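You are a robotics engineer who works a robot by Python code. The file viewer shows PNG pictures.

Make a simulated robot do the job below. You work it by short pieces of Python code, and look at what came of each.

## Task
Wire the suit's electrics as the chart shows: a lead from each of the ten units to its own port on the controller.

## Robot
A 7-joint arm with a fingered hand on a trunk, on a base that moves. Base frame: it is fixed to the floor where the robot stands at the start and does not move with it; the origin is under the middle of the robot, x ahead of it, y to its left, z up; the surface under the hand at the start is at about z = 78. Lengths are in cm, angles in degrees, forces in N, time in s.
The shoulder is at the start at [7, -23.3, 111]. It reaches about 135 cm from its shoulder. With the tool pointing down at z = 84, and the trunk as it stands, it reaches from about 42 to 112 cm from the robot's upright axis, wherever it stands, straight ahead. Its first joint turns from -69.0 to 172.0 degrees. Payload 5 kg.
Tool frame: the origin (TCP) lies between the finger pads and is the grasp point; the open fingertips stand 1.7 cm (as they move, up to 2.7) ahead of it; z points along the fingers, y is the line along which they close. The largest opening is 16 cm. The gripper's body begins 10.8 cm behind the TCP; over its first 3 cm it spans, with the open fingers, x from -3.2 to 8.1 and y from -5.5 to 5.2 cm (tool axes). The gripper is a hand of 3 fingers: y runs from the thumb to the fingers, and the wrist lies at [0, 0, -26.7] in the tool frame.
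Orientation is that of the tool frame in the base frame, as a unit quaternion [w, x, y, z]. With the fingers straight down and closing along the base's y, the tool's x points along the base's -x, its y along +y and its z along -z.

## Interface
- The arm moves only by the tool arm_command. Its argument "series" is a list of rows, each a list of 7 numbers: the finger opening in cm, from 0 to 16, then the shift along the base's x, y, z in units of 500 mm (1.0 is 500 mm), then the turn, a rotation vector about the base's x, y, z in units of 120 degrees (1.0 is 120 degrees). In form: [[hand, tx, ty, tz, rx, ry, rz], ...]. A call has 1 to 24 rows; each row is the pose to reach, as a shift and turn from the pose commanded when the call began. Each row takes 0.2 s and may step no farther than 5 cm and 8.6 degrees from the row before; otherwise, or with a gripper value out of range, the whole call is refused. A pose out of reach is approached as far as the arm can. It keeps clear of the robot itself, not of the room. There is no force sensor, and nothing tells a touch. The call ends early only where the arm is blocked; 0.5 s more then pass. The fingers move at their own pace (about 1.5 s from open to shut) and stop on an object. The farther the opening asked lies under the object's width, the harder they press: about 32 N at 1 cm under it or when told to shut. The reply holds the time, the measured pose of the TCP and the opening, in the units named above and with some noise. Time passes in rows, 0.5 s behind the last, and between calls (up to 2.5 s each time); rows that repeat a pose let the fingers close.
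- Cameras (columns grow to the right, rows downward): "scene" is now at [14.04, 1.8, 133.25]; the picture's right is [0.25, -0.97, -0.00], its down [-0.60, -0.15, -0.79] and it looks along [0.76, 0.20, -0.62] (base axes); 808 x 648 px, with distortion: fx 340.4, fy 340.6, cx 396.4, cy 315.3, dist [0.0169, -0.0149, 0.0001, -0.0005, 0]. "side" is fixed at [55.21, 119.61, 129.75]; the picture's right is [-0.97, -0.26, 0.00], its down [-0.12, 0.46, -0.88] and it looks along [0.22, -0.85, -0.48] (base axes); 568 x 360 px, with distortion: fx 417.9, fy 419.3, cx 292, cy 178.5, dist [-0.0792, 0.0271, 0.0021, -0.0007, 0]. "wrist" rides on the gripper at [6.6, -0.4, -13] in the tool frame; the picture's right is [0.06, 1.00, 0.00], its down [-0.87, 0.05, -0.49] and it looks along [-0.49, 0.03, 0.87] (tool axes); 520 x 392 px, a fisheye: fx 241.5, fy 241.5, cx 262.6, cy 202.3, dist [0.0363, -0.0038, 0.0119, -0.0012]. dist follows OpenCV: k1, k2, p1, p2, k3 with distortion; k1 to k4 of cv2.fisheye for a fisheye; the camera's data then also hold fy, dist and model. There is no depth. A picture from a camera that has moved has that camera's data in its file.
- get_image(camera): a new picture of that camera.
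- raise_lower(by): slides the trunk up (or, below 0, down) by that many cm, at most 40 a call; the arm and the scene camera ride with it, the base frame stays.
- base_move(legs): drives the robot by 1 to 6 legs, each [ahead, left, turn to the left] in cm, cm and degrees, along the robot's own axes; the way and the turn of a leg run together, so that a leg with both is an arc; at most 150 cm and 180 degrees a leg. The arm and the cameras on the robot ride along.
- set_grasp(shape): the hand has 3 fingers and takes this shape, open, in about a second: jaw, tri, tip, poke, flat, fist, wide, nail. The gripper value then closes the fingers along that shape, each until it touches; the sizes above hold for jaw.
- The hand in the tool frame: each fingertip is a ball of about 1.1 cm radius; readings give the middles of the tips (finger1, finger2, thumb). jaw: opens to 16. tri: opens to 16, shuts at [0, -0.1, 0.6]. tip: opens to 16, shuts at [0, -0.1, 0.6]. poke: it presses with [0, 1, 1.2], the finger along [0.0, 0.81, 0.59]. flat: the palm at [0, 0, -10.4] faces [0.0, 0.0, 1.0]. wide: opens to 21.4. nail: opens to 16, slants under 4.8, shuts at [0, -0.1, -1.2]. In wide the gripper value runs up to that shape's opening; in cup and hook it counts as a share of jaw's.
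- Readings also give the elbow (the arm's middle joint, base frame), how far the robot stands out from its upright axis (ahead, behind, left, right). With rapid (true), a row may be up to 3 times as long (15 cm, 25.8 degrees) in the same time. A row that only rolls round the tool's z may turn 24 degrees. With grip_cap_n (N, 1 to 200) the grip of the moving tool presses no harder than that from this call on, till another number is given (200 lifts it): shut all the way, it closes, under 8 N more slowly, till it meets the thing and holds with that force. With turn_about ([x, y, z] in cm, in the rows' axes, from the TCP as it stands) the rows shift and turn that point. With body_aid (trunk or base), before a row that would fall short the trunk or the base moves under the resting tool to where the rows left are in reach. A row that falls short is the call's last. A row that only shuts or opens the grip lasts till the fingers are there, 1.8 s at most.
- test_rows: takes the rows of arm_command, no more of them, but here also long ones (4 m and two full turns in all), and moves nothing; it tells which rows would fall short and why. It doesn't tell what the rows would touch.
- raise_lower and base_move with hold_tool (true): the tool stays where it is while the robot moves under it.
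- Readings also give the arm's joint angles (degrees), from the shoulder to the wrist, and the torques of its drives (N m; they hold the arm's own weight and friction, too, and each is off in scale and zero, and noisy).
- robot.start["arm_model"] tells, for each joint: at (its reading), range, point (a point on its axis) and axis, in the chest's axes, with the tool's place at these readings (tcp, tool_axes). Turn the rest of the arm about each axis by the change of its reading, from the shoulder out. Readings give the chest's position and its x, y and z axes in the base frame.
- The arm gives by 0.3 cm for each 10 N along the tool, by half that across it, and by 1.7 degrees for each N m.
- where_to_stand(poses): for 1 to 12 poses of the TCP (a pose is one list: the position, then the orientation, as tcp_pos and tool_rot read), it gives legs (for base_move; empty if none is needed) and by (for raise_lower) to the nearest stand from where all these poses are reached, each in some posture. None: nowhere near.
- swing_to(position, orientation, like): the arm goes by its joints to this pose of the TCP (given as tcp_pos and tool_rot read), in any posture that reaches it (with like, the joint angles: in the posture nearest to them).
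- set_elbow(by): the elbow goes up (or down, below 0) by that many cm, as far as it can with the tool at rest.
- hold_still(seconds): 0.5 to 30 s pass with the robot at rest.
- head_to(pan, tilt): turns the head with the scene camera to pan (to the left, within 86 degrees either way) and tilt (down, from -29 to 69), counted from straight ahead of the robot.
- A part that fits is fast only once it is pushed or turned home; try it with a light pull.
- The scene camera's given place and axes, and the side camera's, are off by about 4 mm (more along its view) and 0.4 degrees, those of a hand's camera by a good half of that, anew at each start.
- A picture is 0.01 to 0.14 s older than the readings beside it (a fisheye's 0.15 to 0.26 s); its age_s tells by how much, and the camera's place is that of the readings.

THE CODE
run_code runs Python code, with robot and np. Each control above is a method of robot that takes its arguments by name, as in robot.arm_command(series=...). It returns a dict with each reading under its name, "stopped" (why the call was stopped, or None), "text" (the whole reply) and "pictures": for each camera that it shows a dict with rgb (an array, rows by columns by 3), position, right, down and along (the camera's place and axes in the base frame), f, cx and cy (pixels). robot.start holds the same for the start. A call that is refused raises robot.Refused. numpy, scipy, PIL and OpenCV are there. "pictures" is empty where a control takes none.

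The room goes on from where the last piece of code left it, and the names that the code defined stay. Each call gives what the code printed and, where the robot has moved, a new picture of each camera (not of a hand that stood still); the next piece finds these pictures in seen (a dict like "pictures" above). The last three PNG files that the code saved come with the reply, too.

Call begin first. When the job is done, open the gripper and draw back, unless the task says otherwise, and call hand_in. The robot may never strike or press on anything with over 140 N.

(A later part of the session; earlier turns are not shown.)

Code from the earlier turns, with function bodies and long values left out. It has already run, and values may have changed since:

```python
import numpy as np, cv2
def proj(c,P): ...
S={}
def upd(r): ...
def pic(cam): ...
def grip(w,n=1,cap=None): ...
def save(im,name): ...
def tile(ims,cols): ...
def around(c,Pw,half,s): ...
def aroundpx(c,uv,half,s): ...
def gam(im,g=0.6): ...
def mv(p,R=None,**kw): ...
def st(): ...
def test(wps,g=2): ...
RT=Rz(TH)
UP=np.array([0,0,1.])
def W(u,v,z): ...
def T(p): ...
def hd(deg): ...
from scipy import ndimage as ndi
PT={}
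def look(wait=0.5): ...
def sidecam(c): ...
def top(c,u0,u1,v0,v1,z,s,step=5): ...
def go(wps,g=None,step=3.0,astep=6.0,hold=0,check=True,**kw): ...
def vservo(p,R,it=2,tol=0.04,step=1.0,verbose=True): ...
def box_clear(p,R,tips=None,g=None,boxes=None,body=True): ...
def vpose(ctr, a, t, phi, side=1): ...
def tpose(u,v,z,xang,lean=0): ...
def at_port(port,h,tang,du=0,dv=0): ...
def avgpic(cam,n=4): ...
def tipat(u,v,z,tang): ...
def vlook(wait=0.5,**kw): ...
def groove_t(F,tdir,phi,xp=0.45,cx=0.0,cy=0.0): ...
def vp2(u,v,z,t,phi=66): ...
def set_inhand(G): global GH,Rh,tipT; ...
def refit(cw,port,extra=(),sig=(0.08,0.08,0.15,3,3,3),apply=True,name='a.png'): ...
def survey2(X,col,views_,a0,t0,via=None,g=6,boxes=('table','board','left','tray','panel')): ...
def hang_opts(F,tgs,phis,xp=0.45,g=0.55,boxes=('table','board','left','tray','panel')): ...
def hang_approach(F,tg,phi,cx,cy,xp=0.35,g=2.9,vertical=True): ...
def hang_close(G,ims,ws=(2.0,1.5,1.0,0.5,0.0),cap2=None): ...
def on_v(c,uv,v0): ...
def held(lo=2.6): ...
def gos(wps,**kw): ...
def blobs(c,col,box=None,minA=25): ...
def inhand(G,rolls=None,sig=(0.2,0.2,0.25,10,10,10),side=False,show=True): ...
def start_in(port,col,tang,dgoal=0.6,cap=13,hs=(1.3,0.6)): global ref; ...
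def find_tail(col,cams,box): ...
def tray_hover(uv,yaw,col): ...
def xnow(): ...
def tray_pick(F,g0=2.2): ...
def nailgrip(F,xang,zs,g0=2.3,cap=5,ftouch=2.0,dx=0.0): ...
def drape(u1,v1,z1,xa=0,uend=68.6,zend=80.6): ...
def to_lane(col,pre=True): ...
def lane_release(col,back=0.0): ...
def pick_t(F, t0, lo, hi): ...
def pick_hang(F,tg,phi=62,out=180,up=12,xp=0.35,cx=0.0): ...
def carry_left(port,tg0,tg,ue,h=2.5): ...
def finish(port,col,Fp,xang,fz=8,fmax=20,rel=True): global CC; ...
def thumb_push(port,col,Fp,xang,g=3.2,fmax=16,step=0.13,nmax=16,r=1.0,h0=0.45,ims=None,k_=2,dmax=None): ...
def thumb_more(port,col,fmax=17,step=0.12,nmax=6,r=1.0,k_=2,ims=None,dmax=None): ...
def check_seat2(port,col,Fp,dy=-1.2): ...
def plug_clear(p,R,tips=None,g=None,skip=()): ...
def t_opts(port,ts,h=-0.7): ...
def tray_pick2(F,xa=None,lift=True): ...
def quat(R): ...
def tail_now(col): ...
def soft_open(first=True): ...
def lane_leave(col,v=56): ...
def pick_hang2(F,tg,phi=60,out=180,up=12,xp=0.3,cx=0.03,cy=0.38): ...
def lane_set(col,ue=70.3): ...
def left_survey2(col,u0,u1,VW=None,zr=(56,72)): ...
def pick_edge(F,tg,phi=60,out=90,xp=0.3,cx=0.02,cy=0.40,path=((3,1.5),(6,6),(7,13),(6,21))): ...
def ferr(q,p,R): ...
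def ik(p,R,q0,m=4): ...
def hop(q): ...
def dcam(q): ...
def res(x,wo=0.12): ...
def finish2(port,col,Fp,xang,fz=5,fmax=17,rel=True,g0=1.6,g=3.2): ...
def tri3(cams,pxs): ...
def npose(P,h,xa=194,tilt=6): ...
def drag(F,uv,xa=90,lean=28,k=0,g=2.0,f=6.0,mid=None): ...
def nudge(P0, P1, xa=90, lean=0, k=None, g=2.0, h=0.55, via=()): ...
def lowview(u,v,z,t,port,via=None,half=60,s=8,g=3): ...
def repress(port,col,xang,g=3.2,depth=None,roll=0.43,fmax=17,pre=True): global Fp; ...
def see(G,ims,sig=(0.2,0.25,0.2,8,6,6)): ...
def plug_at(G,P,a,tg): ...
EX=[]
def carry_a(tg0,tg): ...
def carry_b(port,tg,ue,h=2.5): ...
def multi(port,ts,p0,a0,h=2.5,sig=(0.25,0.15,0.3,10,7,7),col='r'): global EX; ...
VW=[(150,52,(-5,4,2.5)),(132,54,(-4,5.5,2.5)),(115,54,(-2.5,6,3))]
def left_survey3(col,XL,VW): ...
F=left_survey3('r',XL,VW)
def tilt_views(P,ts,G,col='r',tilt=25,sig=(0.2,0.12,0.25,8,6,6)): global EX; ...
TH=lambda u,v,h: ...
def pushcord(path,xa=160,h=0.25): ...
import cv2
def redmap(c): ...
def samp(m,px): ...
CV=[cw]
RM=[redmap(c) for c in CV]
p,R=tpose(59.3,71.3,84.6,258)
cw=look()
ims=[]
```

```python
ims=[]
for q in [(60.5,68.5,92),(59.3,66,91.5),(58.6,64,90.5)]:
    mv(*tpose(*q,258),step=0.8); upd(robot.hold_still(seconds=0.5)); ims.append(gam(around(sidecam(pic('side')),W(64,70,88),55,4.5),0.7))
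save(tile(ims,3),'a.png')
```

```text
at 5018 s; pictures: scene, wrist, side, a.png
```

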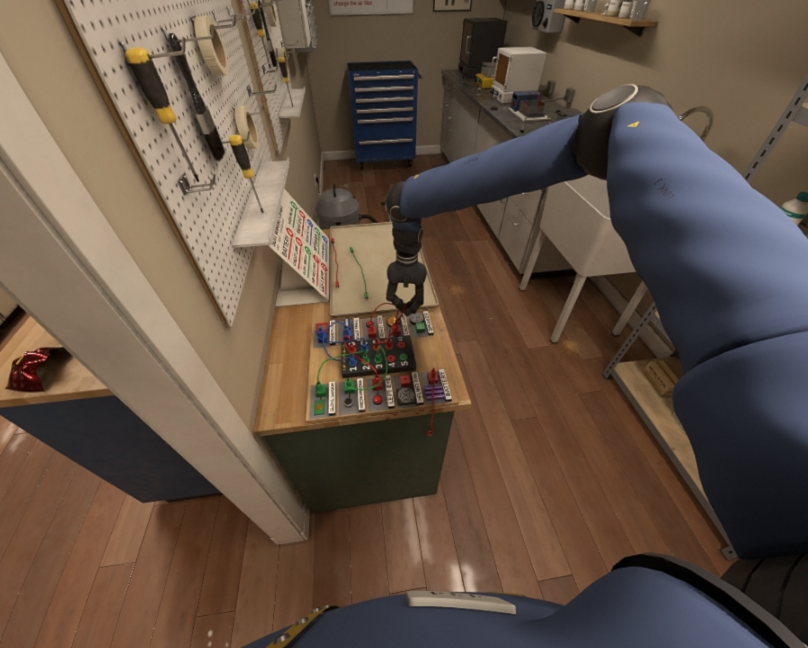

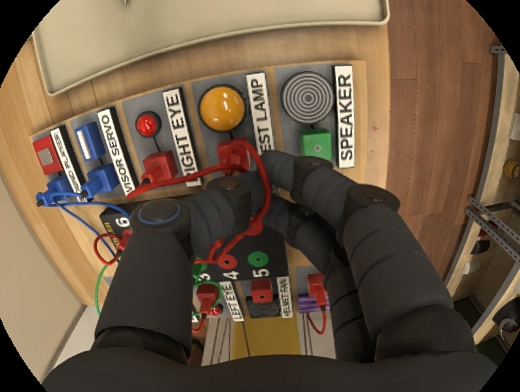

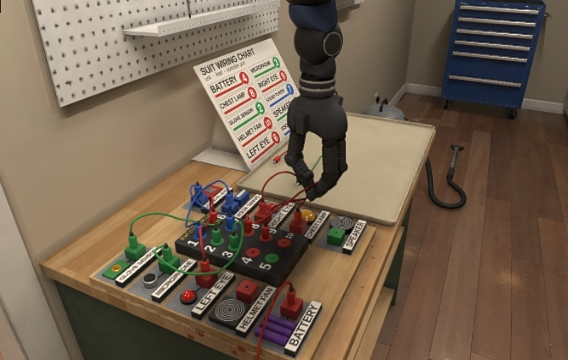

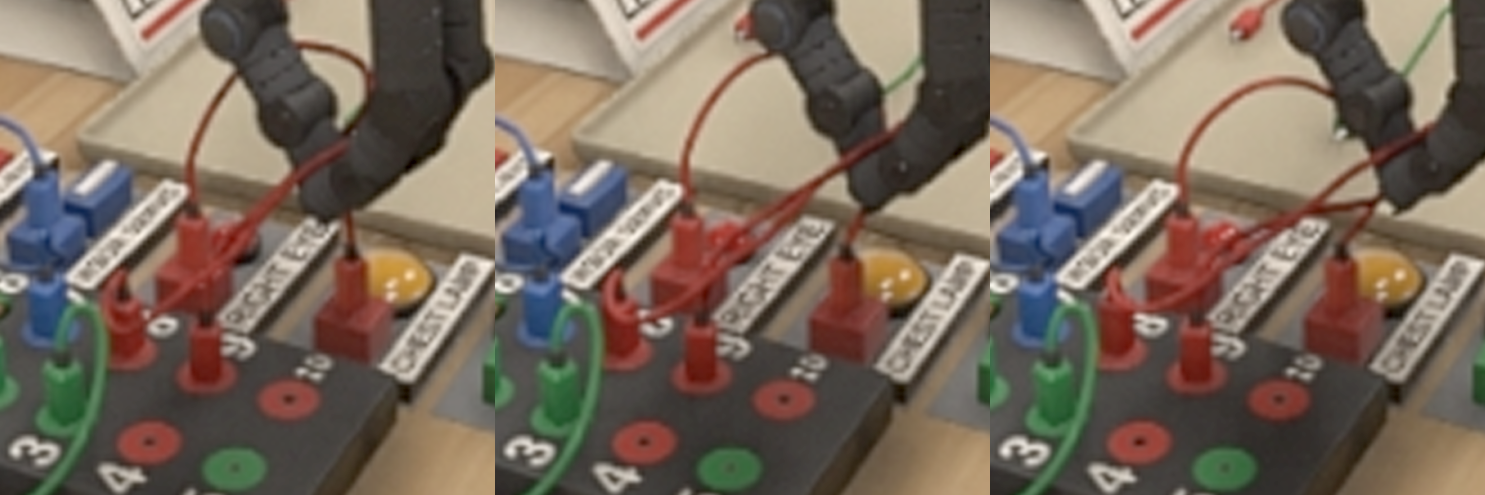

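```python
mv(*tpose(59,62,90.5,258),step=0.8); upd(robot.hold_still(seconds=3))
grip(1.0,1,cap=5); grip(3.5,2); mv(*tpose(58,62,98,258),step=1.2); upd(robot.hold_still(seconds=1))
mv(*tpose(62,76,100,180),step=2,astep=5,g=10); cw=vlook()
save(tile([top(cw,54,74,61,81,83.5,32),gam(around(sidecam(avgpic('side',2)[0]),W(64,72,85),53,6),0.7)],2),'a.png')
```

```text
at 5031 s; pictures: scene, wrist, side, a.png
```

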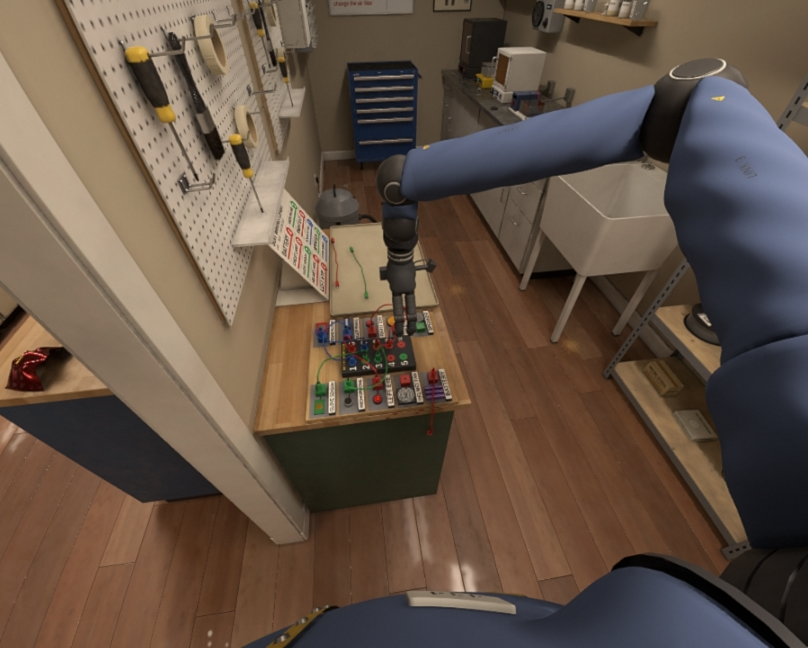

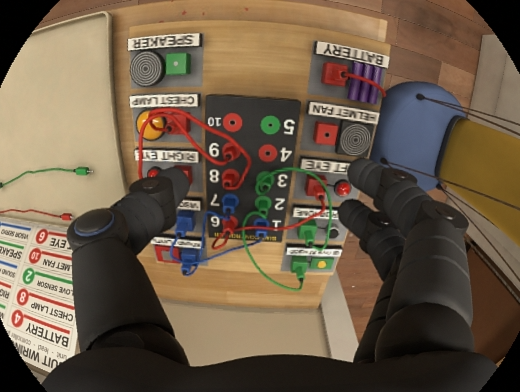

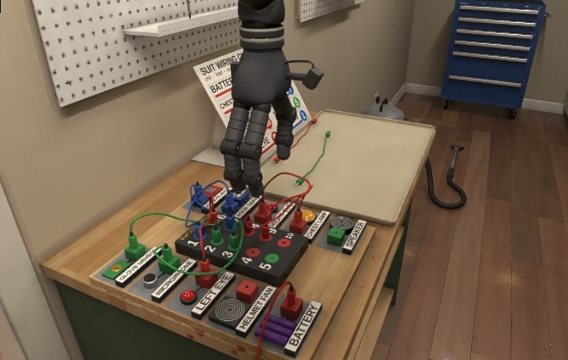

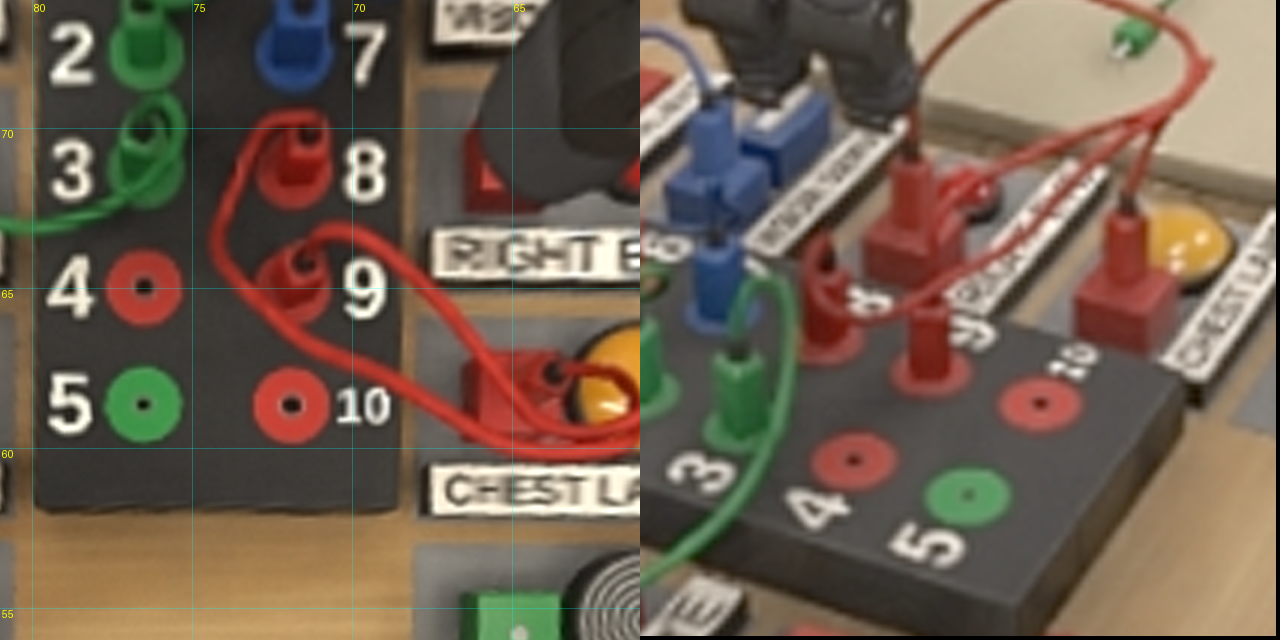

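```python
gos([tpose(50,96,100,160)],g=6,step=2.5,astep=5)
cs_=pic('scene'); cd=sidecam(pic('side')); XL,s,sd=find_tail('r',[cs_,cd],[(50,61),(93,98),(56,72)]); print(XL,s,sd)
F=left_survey3('r',XL,VW); st()
hang_opts(F,(110,120,130,140,150),(55,59),xp=0.35,boxes=('table','board','left','panel','jamb'))
```

```text
code262:10: RuntimeWarning: Mean of empty slice.
  k=sc>sc.max()*0.93; return g[k].mean(0),float(sc.max()),g[k].std(0).max()
numpy/_core/_methods.py:136: RuntimeWarning: invalid value encountered in divide
  ret = um.true_divide(
numpy/_core/_methods.py:222: RuntimeWarning: Degrees of freedom <= 0 for slice
  ret = _var(a, axis=axis, dtype=dtype, out=out, ddof=ddof,
numpy/_core/_methods.py:180: RuntimeWarning: invalid value encountered in divide
  arrmean = um.true_divide(arrmean, div, out=arrmean,
numpy/_core/_methods.py:211: RuntimeWarning: invalid value encountered in divide
  ret = um.true_divide(
[nan nan nan] 0.0 nan
Traceback (most recent call last):
  File "code448", line 3, in <module>
    F=left_survey3('r',XL,VW); st()
  File "code431", line 2, in left_survey3
    gos([tpose(XL[0]-6,103,92,140)],g=6,step=2.5,astep=5)
    ~~~^^^^^^^^^^^^^^^^^^^^^^^^^^^^^^^^^^^^^^^^^^^^^^^^^^
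  File "code237", line 2, in gos
    for wp in wps: go([wp],**kw)
                   ~~^^^^^^^^^^^
Refused: NaN is not a number from -3 to 3
at 5033 s; pictures: scene, wrist, side
```

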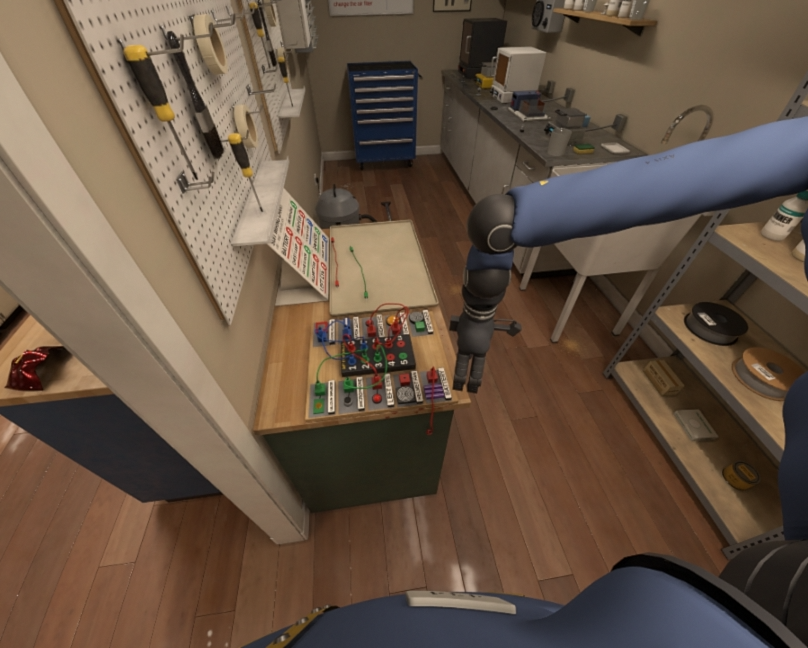

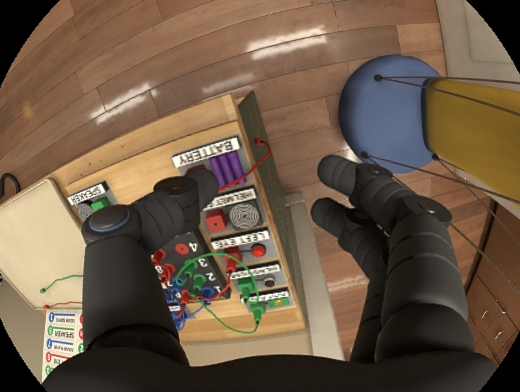

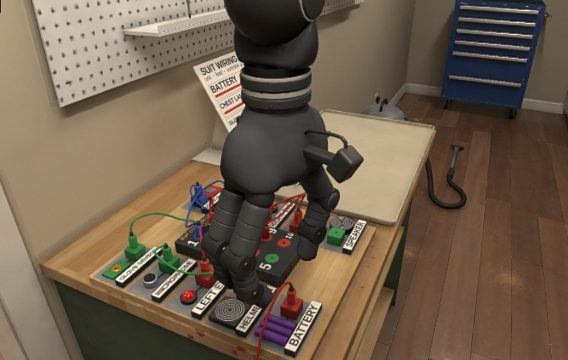

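```python
cw=look(0.6); cs_=pic('scene')
XL,s,sd=find_tail('r',[cs_,cw],[(50,61),(88,98),(56,72)]); print(XL,s,sd)
gos([tpose(50,103,92,140)],g=6,step=2.5,astep=5)
mv(*vpose(W(52,101.5,65),-UP,hd(128),52),g=6); cw=look(1.0); st()
```

```text
[54.67 93.27 68.42] 0.21006070524445875 1.2150674421154113
t 5038.3 p [67.74 91.63 65.36] err [-0.01 -0.12 -0.07] [ 0.04  0.35 -0.13] q [  53.3   57.8 -121.9  115.5   13.8  -33.3  -26.4] g 6.02
at 5038 s; pictures: scene, wrist, side
```

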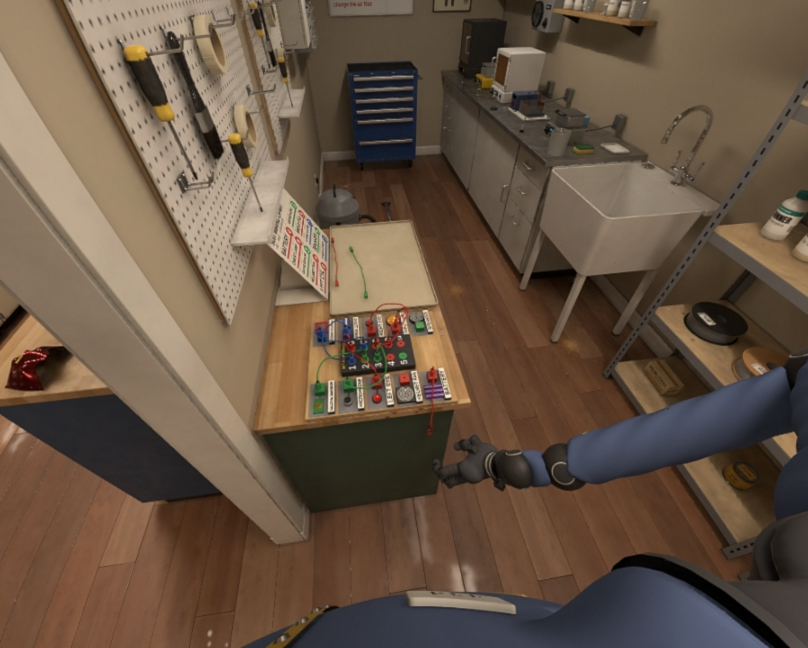

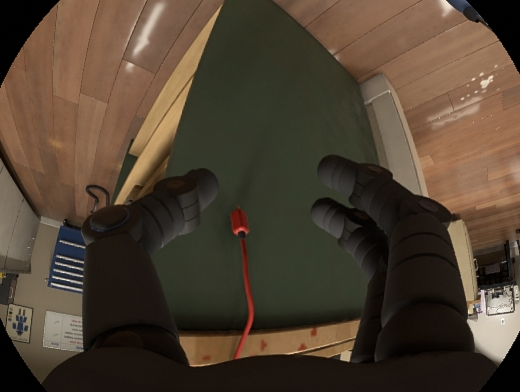

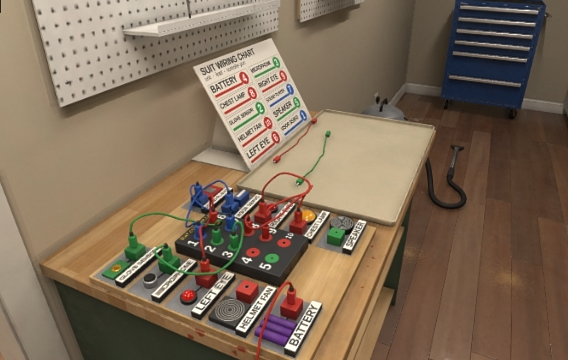

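```python
cs_=pic('scene'); XL,s,sd=find_tail('r',[cs_,cw],[(50,61),(88,98),(58,69)]); print(XL,s,sd)
px,r_=blobs(cw,'r',(220,190,270,240)); X=on_v(cw,px,XL[1]); print(T(X))
F=survey2(X,'r',[(115,54,(-2.5,6.5,2.5)),(132,52,(-4,6.5,2.0)),(146,50,(-5.5,5.5,2))],-UP,hd(90),g=6,boxes=('table','board','left','panel','jamb'))
hang_opts(F,(105,112,120,130,140),(52,55,59),xp=0.35,boxes=('table','board','left','panel','jamb'))
```

```text
[55.   93.43 64.93] 0.28193858003372796 0.2575393768188564
[55.32 93.43 64.59]
Traceback (most recent call last):
  File "code450", line 3, in <module>
    F=survey2(X,'r',[(115,54,(-2.5,6.5,2.5)),(132,52,(-4,6.5,2.0)),(146,50,(-5.5,5.5,2))],-UP,hd(90),g=6,boxes=('table','board','left','panel','jamb'))
  File "code147", line 9, in survey2
    F=hangfit(CA,X,col,a0,t0); save(tile(eshowF(F,350),4),'a.png'); return F
  File "code148", line 3, in hangfit
    p,R,s=search_plug(CA,X,col,a0,t0,rng,maxtilt); F=fit_multi(CA,p,R,col,rngs=(3,3,2,1.5))
          ~~~~~~~~~~~^^^^^^^^^^^^^^^^^^^^^^^^^^^^
ValueError: cannot reshape array of size 3364 into shape (58,2)
at 5044 s; pictures: scene, wrist, side
```

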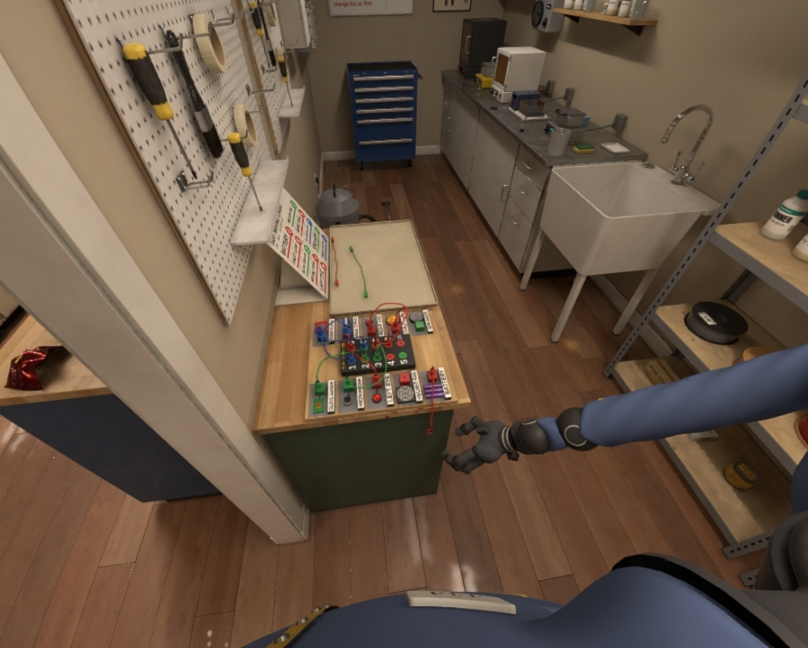

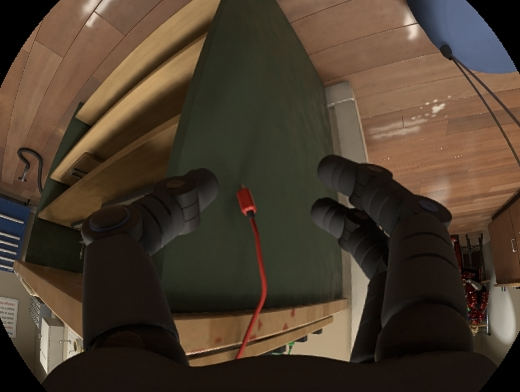

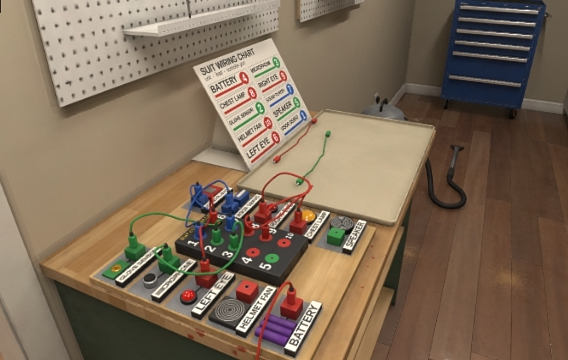

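```python
import glob,re
def samp(img,uv): return ndi.map_coordinates(img,[uv[...,1],uv[...,0]],order=1,mode='nearest')
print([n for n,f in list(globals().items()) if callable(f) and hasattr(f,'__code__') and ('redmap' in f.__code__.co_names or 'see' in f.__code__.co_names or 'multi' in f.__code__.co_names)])
a0=-UP*0.95-hd(90)*0.3; a0/=np.linalg.norm(a0)
F=survey2(W(55.3,92.7,64.5),'r',[(146,50,(-5.5,5.5,2)),(130,52,(-4,6.5,2.0)),(114,54,(-2.5,6.5,2.5))],a0,hd(90),g=6,boxes=('table','board','left','panel','jamb'))
hang_opts(F,(105,112,120,130,140),(52,55,59),xp=0.35,boxes=('table','board','left','panel','jamb'))
```

```text
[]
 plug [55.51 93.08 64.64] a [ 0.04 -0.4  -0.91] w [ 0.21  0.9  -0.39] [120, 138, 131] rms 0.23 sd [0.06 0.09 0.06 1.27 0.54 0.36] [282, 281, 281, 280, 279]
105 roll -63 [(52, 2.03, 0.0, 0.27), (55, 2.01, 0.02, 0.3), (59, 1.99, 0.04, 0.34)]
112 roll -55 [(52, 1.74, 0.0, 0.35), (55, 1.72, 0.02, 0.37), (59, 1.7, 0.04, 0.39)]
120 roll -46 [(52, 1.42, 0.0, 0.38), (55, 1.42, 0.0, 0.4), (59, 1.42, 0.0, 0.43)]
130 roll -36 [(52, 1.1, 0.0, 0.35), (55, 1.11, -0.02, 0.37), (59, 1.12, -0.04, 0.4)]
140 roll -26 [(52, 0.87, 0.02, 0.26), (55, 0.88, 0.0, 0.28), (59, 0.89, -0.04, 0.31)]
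at 5049 s; pictures: scene, wrist, side, a.png
```

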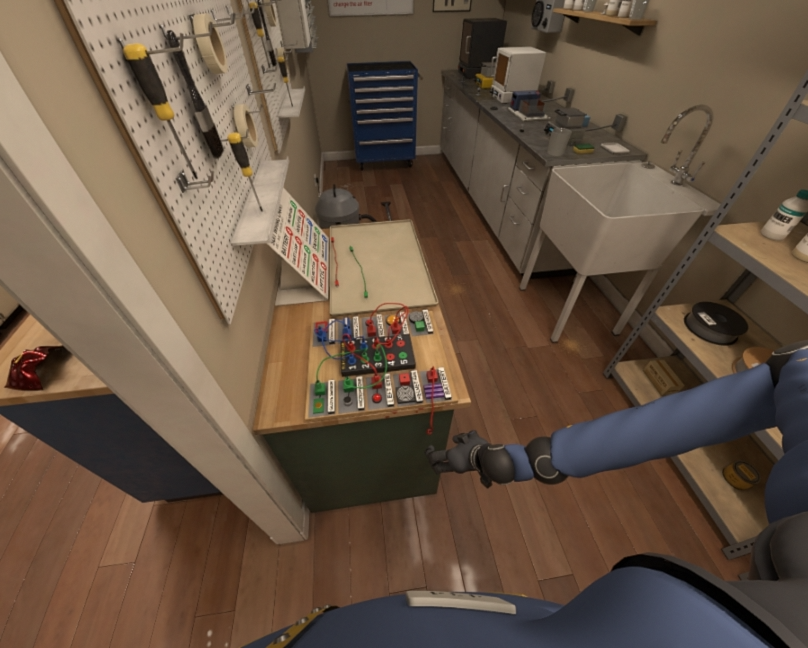

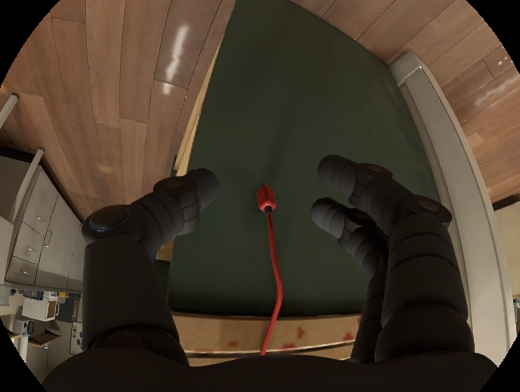

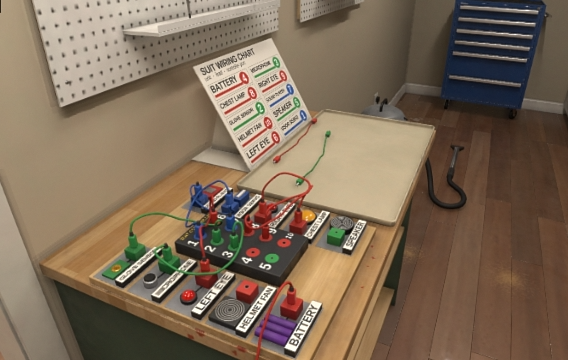

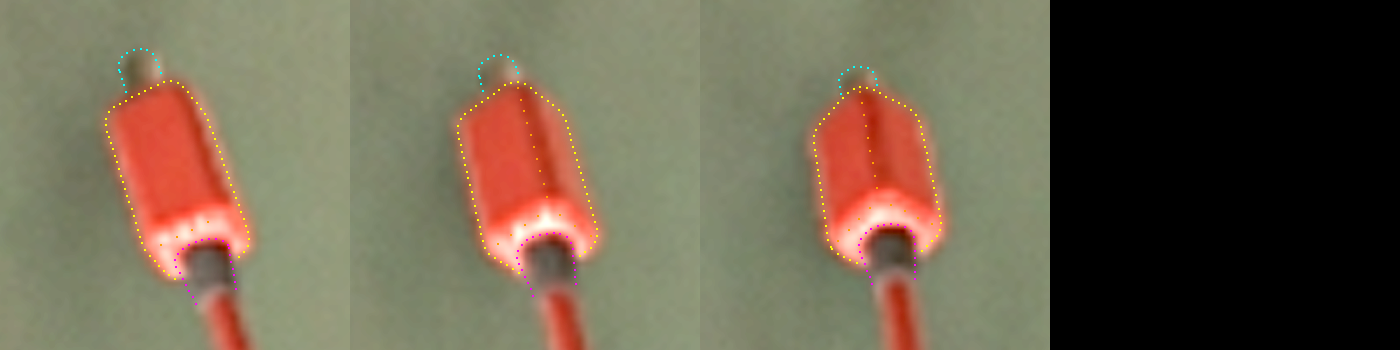

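```python
pG,RG=groove_t(F,hd(107),56,xp=0.4,cx=0.0,cy=0.32); print(test([(pG+hd(107)*6+UP*1.5,RG),(pG,RG)]),T(RG[:,2]))
G,ims=hang_approach(F,107,56,0.0,0.32,xp=0.4,g=2.8,vertical=False); st()
G=hang_close(G,ims,ws=(1.7,1.2,0.7,0.0),cap2=5.5); assert held(2.0)
p0=S['cp'].copy(); go([(p0+hd(100)*a+UP*b,None) for a,b in ((1.5,1.0),(3.5,4))],step=1.2)
G=inhand(G,rolls=(0,15,-15)); st()
```

```text
every row is in reach
fingertips at the last pose, as now bent (base frame): [[73.6, 84.1, 63.4], [74.1, 82.5, 65.9], [65.7, 82.3, 65.4]] [ 0.2  -0.82 -0.54]
 refit [55.65 93.06 64.54] [ 0.04 -0.4  -0.91] [ 0.22  0.9  -0.39] [181, 120, 137, 131] 0.23
 in hand [0.16 0.32 0.89] a [0.53 0.   0.85] w [ 0.73  0.51 -0.45] [210] rms 0.20 [(np.float64(152.2), 0.0, 0.0), (np.float64(152.2), 0.0, 0.0), (np.float64(152.2), 0.0, 0.0)]
 want [0.22 0.32 0.88]
t 5055.7 p [69.84 83.36 65.2 ] err [-0.08  0.43  0.01] [ 0.13  0.13 -0.69] q [  40.4   45.2 -118.6  105.8   56.8  -41.5  -42.6] g 2.72
1.7 [ 1.88  1.92 -1.95]
1.2 [ 1.64  1.63 -1.48]
0.7 [ 1.64  1.46 -1.48]
0.0 [ 1.47  1.46 -1.48]
[ 1.47  1.46 -1.48]
 in hand [0.24 0.38 0.93] a [ 0.53 -0.03  0.85] w [ 0.74  0.51 -0.44] [167] rms 0.25 [(np.float64(115.0), 0.0, 0.0), (np.float64(115.0), 0.0, 0.0), (np.float64(115.0), 0.0, 0.0), (np.float64(114.9), 0.0, 0.1), (np.float64(114.9), 0.0, 0.0)]
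 in hand [0.3  0.37 0.9 ] a [ 0.51 -0.05  0.86] w [ 0.78  0.46 -0.43] [168] [115, 114, 103] [ 1.47  1.46 -1.48]
 tipT [1.42 0.27 2.81] axis [ 0.51 -0.05  0.86] t [ 0.86  0.03 -0.51]
t 5064.1 p [69.83 86.54 69.27] err [-0.06  0.11  0.08] [ 0.17 -0.06 -0.03] q [  40.6   48.  -120.3  112.8   61.7  -41.9  -48.8] g 1.01
at 5064 s; pictures: scene, wrist, side, a.png
```

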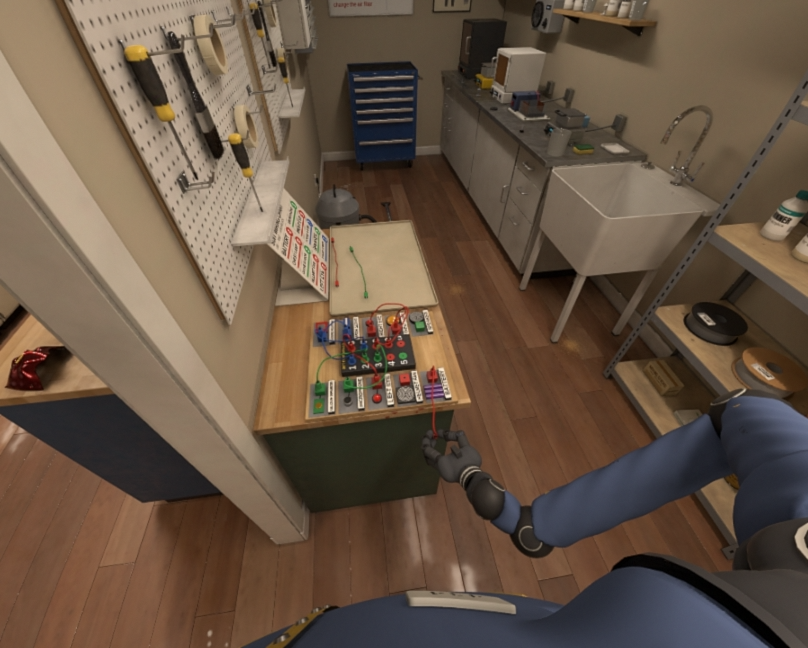

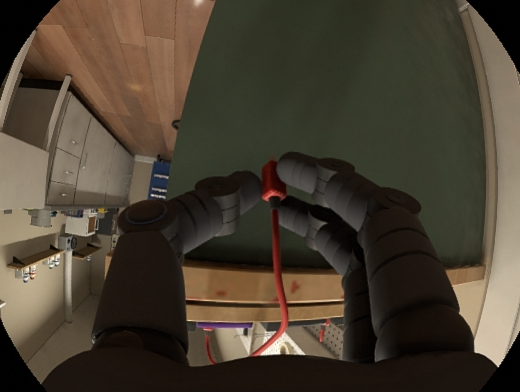

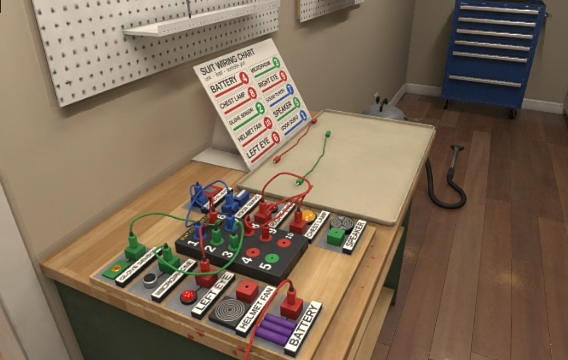

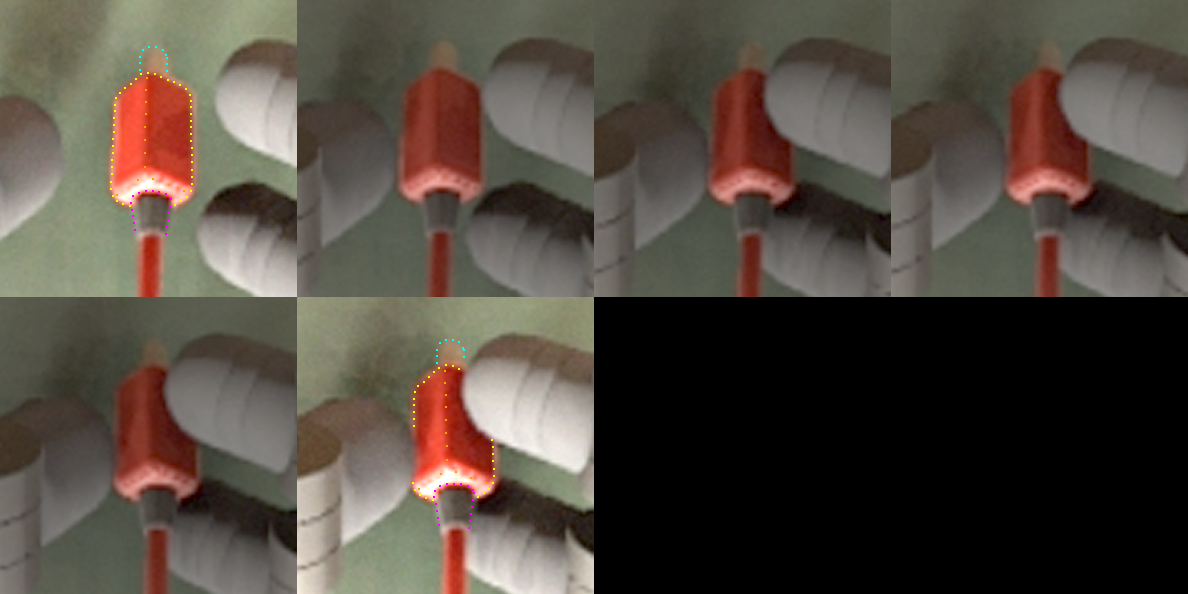

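```python
WP=[tipat(53,98.5,71,122),tipat(49,98.5,82,145),tipat(48,92,93,168),tipat(50,84,97,185),tipat(56,78,94,190),at_port('p4',5,190,du=-1,dv=1.0),at_port('p4',2.2,190,dv=0.3)]
print(test(WP))
for wp in WP:
    go([wp],step=1.3,astep=3); assert held(1.8); print(np.round(S['q']),S['tips'][:,1])
upd(robot.hold_still(seconds=0.6)); G=inhand(GH,side=True,rolls=(0,20,-20)); G=refit(S['cw'],'p4',name='b.png')
save(tile([gam(around(sidecam(avgpic('side',2)[0]),W(*PT['p4'])+UP*3,60,5),0.7),gam(aroundpx(S['cw'],(270,190),150,2),0.7)],2),'c.png')
```

```text
every row is in reach
fingertips at the last pose, as now bent (base frame): [[75.9, 66.1, 86.6], [78.5, 66.1, 88.1], [77.2, 63.1, 87.4]]
[  66.   59. -119.  123.  -12.  -39.   -2.] [ 1.47  1.46 -1.48]
[  80.   69. -118.  128.  -29.  -18.  -15.] [ 1.47  1.46 -1.48]
[  91.   66. -112.  121.  -46.    6.  -27.] [ 1.47  1.46 -1.48]
[  95.   56. -110.  107.  -54.   21.  -42.] [ 1.47  1.46 -1.48]
[  95.   45. -114.   98.  -50.   25.  -44.] [ 1.47  1.46 -1.48]
[  88.   38. -113.   94.  -46.   20.  -42.] [ 1.47  1.46 -1.48]
[  86.   36. -113.   91.  -45.   19.  -43.] [ 1.47  1.46 -1.48]
 in hand [0.26 0.49 0.95] a [ 0.21 -0.06  0.98] w [ 0.79  0.6  -0.14] [112, 22] [101, 100, 99] [ 1.28  1.46 -1.3 ]
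 tipT [0.72 0.36 3.11] axis [ 0.21 -0.06  0.98] t [ 0.98  0.01 -0.21]
 fit [0.26 0.49 0.95] [ 0.21 -0.05  0.98] [111, 22] rms 0.25 [0.03 0.01 0.05 1.57 0.4  0.5 ] [(np.float64(104.5), 0.0, 0.0), (np.float64(104.4), 0.0, 0.0)] dv [-0.02 -0.01 -0.01]
 tipT [0.72 0.37 3.12] axis [ 0.21 -0.05  0.98] t [ 0.98  0.01 -0.21]
at 5080 s; pictures: scene, wrist, side, b.png, c.png
```

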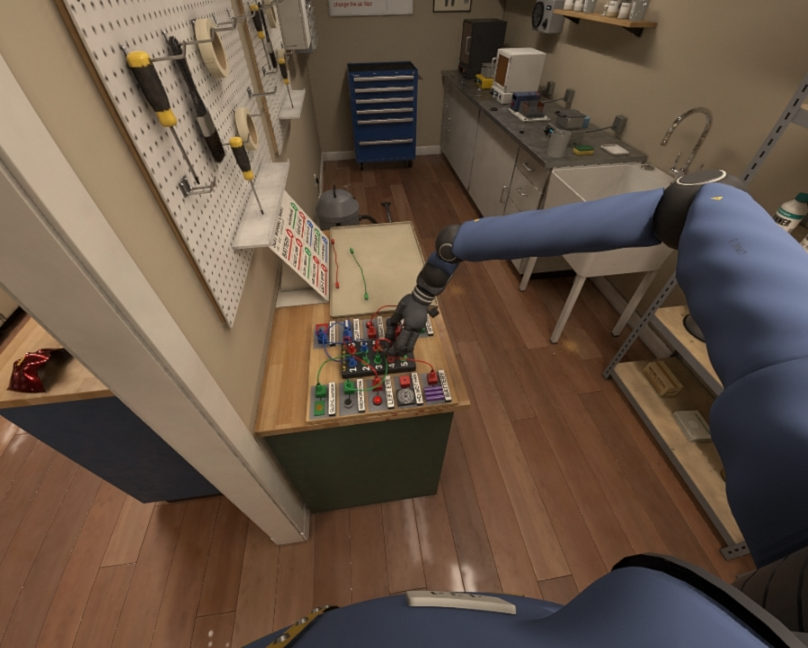

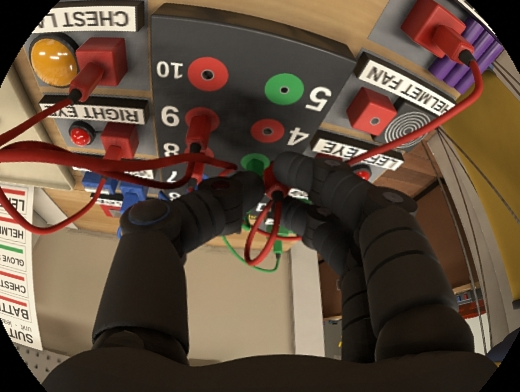

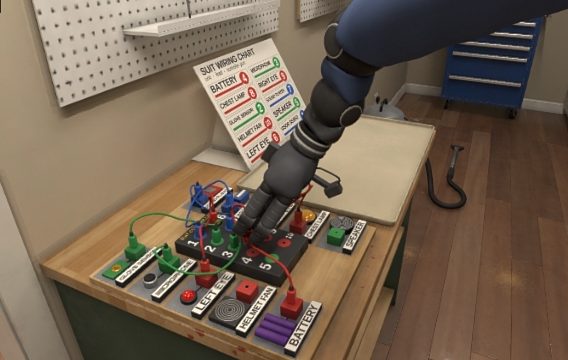

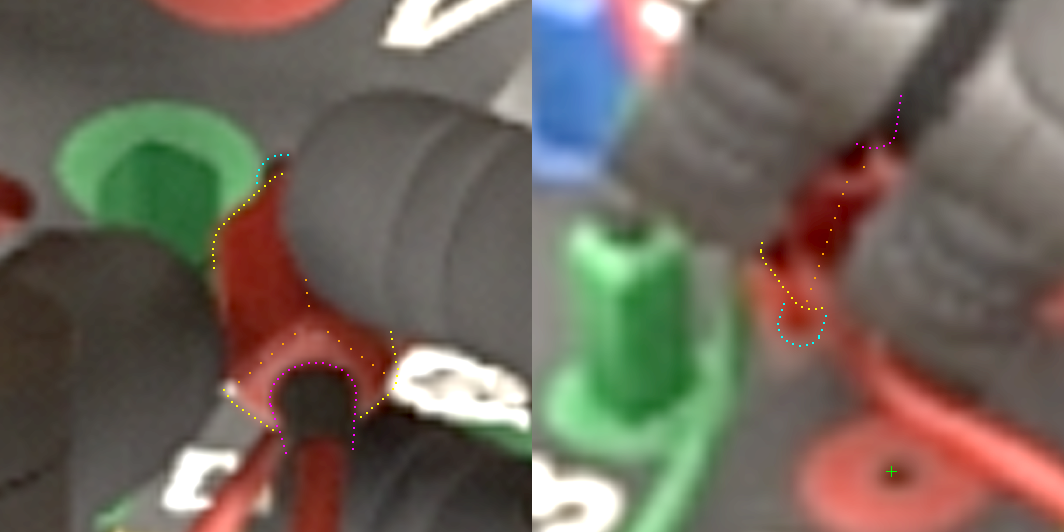

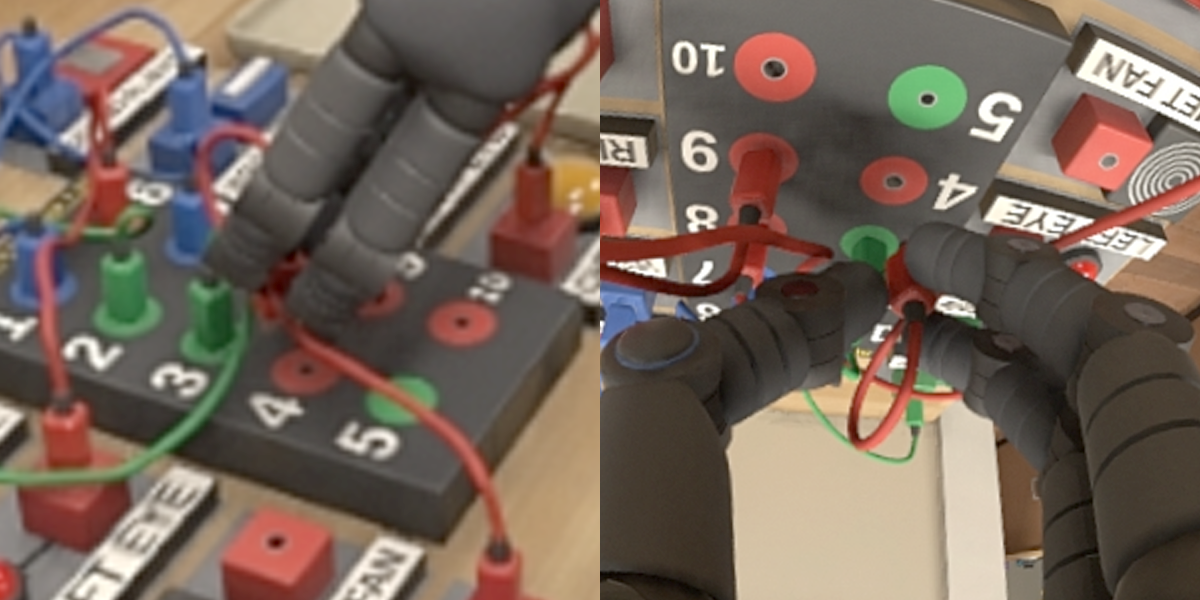

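```python
t_opts('p4',(180,195,210,225),h=-0.8)
G=multi('p4',(195,222),GH['p'],GH['R'][:,0],h=2.2,sig=(0.15,0.1,0.2,10,6,6))
save(tile([gam(around(sidecam(avgpic('side',2)[0]),W(*PT['p4'])+UP*3,60,5),0.7),gam(aroundpx(S['cw'],(270,190),150,2),0.7)],2),'c.png')
```

```text
180 {'p9': 0.37, 'p3': 0.59, 'p8': 2.61} {'board': 3.5, 'left': 3.76, 'right': 6.55}
195 {'p9': 0.43, 'p3': 1.04, 'p8': 2.09} {'board': 3.5, 'left': 3.75, 'right': 6.55}
210 {'p9': 0.91, 'p3': 1.18, 'p8': 1.56} {'board': 3.5, 'left': 3.55, 'right': 6.74}
225 {'p3': 0.72, 'p8': 1.28, 'p9': 1.53} {'board': 3.5, 'left': 3.42, 'right': 7.12}
[ 1.28  1.46 -1.3 ]
[ 1.28  1.46 -1.3 ]
[0.11 0.54 1.38] [ 0.27 -0.05  0.96] [ 0.74  0.65 -0.17] [110, 104, 33, 23] 171.0 [0.71 0.42 3.52]
[0.24 0.5  1.02] [ 0.23 -0.05  0.97] [ 0.72  0.68 -0.13] [106, 99, 13, 17] 165.0 [0.75 0.38 3.17]
[0.22 0.51 1.07] [ 0.21 -0.05  0.98] [ 0.57  0.82 -0.08] [107, 96, 9, 15] 156.0 [0.69 0.4  3.24]
[0.27 0.51 0.88] [ 0.2  -0.04  0.98] [ 0.92  0.35 -0.17] [102, 85, 21, 14] 148.5 [0.71 0.41 3.06]
at 5085 s; pictures: scene, wrist, side, a.png, c.png
```

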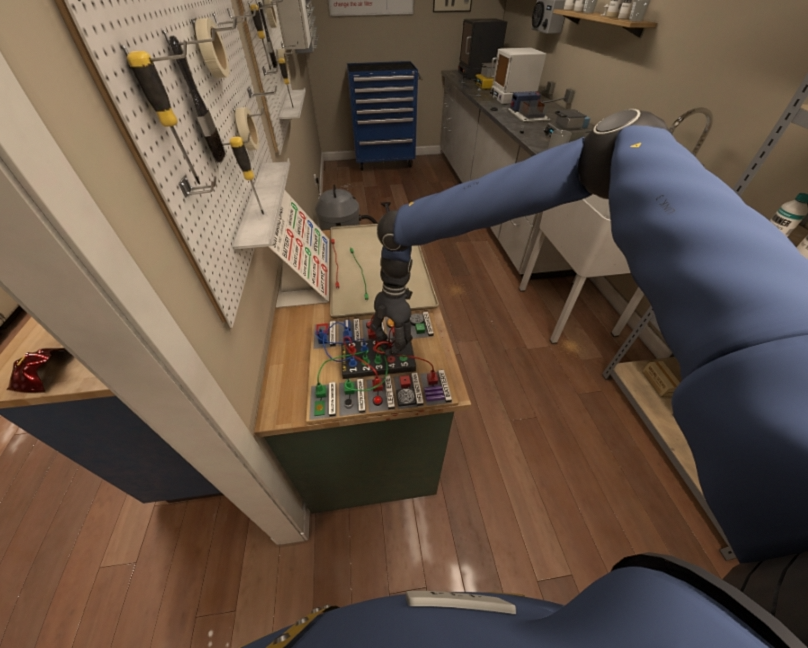

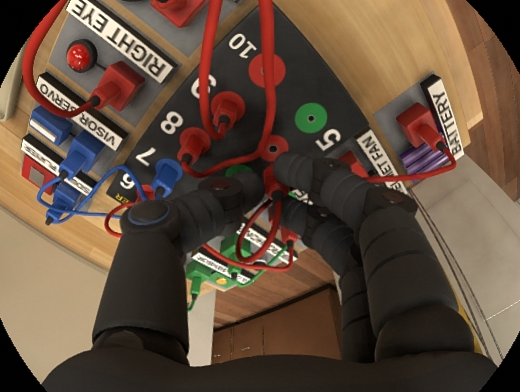

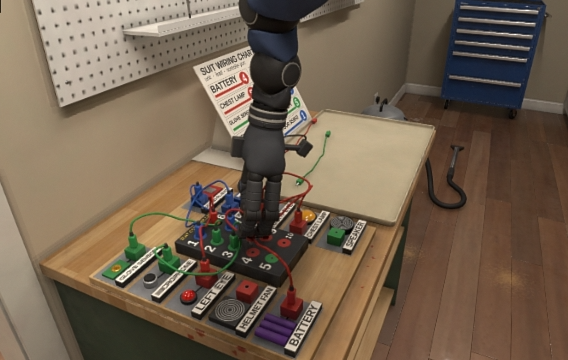

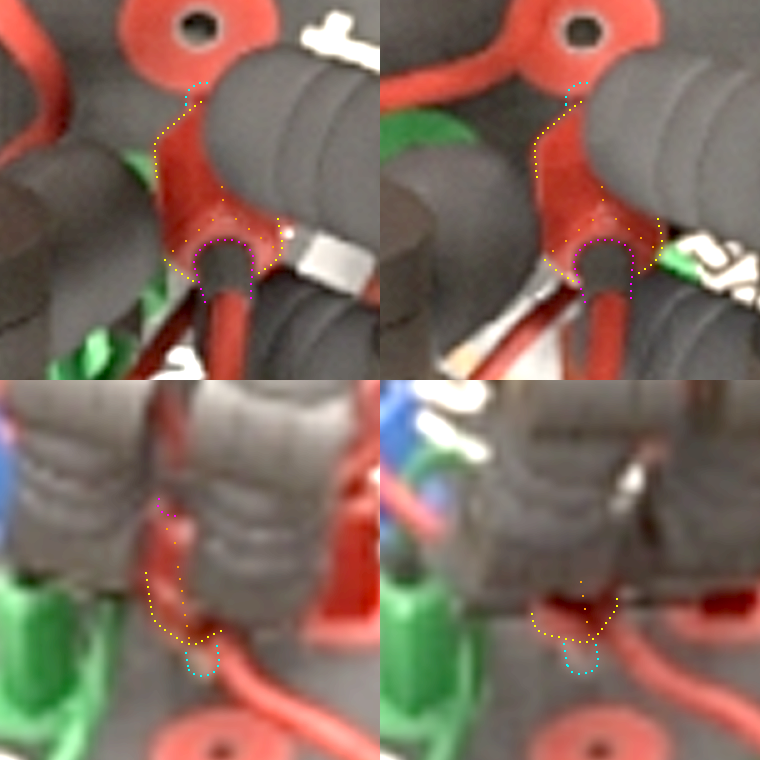

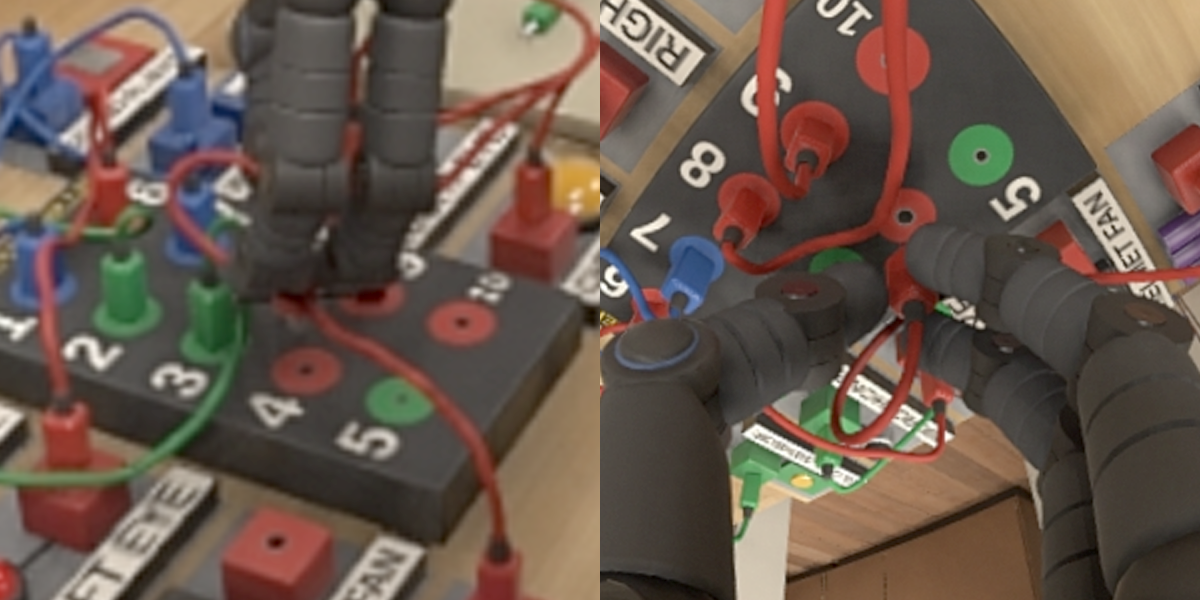

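```python
set_inhand(G); t_opts('p4',(200,207,214),h=-0.8)
mv(*at_port('p4',1.2,205),step=0.6,astep=3)
cw=vservo(*at_port('p4',0.6,205),it=1,verbose=False); G=refit(cw,'p4',extra=EX,sig=(0.06,0.06,0.1,4,3,3),name='b.png')
Fp,log=start_in('p4','r',205,dgoal=0.7,cap=9,hs=()); print(log)
```

```text
tipT [0.71 0.42 3.52] axis [ 0.27 -0.05  0.96] t [ 0.96  0.01 -0.27]
200 {'p9': 0.5, 'p3': 1.35, 'p8': 2.2} {'board': 3.8, 'left': 4.14, 'right': 6.66}
207 {'p9': 0.65, 'p3': 1.55, 'p8': 2.0} {'board': 3.8, 'left': 4.07, 'right': 6.72}
214 {'p9': 0.89, 'p3': 1.33, 'p8': 1.73} {'board': 3.8, 'left': 4.01, 'right': 6.81}
 fit [0.1  0.52 1.37] [ 0.25 -0.07  0.97] [107, 28, 31, 22] rms 0.27 [0.02 0.01 0.03 1.97 0.56 0.53] [(np.float64(117.1), 0.0, 0.0), (np.float64(116.6), 0.0, 0.2)] dv [ 0.01 -0.   -0.  ]
 tipT [0.66 0.36 3.52] axis [ 0.25 -0.07  0.97] t [ 0.97  0.02 -0.25]
  vservo [ 0.1  -0.02 -0.02] [ 0.28 -0.12 -0.26] 38
  vservo [-0.03  0.01  0.03] [ 0.28 -0.12 -0.27] 39
  d 0.00 F -0.3 [ 0.05 -0.05] [ 1.28  1.46 -1.3 ]
  d 0.08 F 1.5 [-0.02 -0.07] [ 1.28  1.46 -1.3 ]
  d 0.18 F 3.0 [ 0.03 -0.03] [ 1.17  1.46 -1.3 ]
  d 0.29 F 4.2 [-0. -0.] [ 1.17  1.46 -1.3 ]
  d 0.44 F 2.3 [ 0.   -0.07] [ 1.17  1.46 -1.3 ]
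  depth 0.32 axis [ 0.01  0.   -1.  ] n [0.32 0.95 0.01] [99, 15] sdz 0.05
  depth 0.33 axis [-0.    0.01 -1.  ] n [0.36 0.93 0.01] [89, 15] sdz 0.05
     F 6.0 tool z 3.02 [ 1.19  1.46 -1.22]
  depth 0.38 axis [-0.01  0.02 -1.  ] n [0.38 0.92 0.01] [88, 14] sdz 0.05
     F 8.2 tool z 2.95 [ 1.03  1.34 -1.22]
  depth 0.40 axis [ 0.01 -0.01 -1.  ] n [ 0.38  0.93 -0.  ] [90, 12] sdz 0.05
     F 10.2 tool z 2.83 [ 1.03  1.34 -1.22]
  depth 0.44 axis [ 0.   -0.01 -1.  ] n [ 0.39  0.92 -0.01] [85, 12] sdz 0.05
     F 11.0 tool z 2.67 [ 1.03  1.34 -1.22]
  depth 0.61 axis [ 0.02 -0.01 -1.  ] n [ 0.39  0.92 -0.  ] [91, 11] sdz 0.05
     F 9.0 tool z 2.47 [ 1.03  1.34 -1.22]
  depth 0.74 axis [ 0.01  0.01 -1.  ] n [0.35 0.94 0.01] [91, 10] sdz 0.05
     F 10.0 tool z 2.27 [ 1.03  1.44 -1.22]
[(np.float64(0.3341419198815183), 5.953460098095844), (np.float64(0.3796128638239802), 8.22734023224367), (np.float64(0.3953889426388182), 10.197535651202747), (np.float64(0.44382122050070993), 10.986358594562656), (np.float64(0.6097051654909658), 9.031053674023058), (np.float64(0.7438653234398496), 9.98223766684889)]
at 5107 s; pictures: scene, wrist, side, b.png, a.png
```

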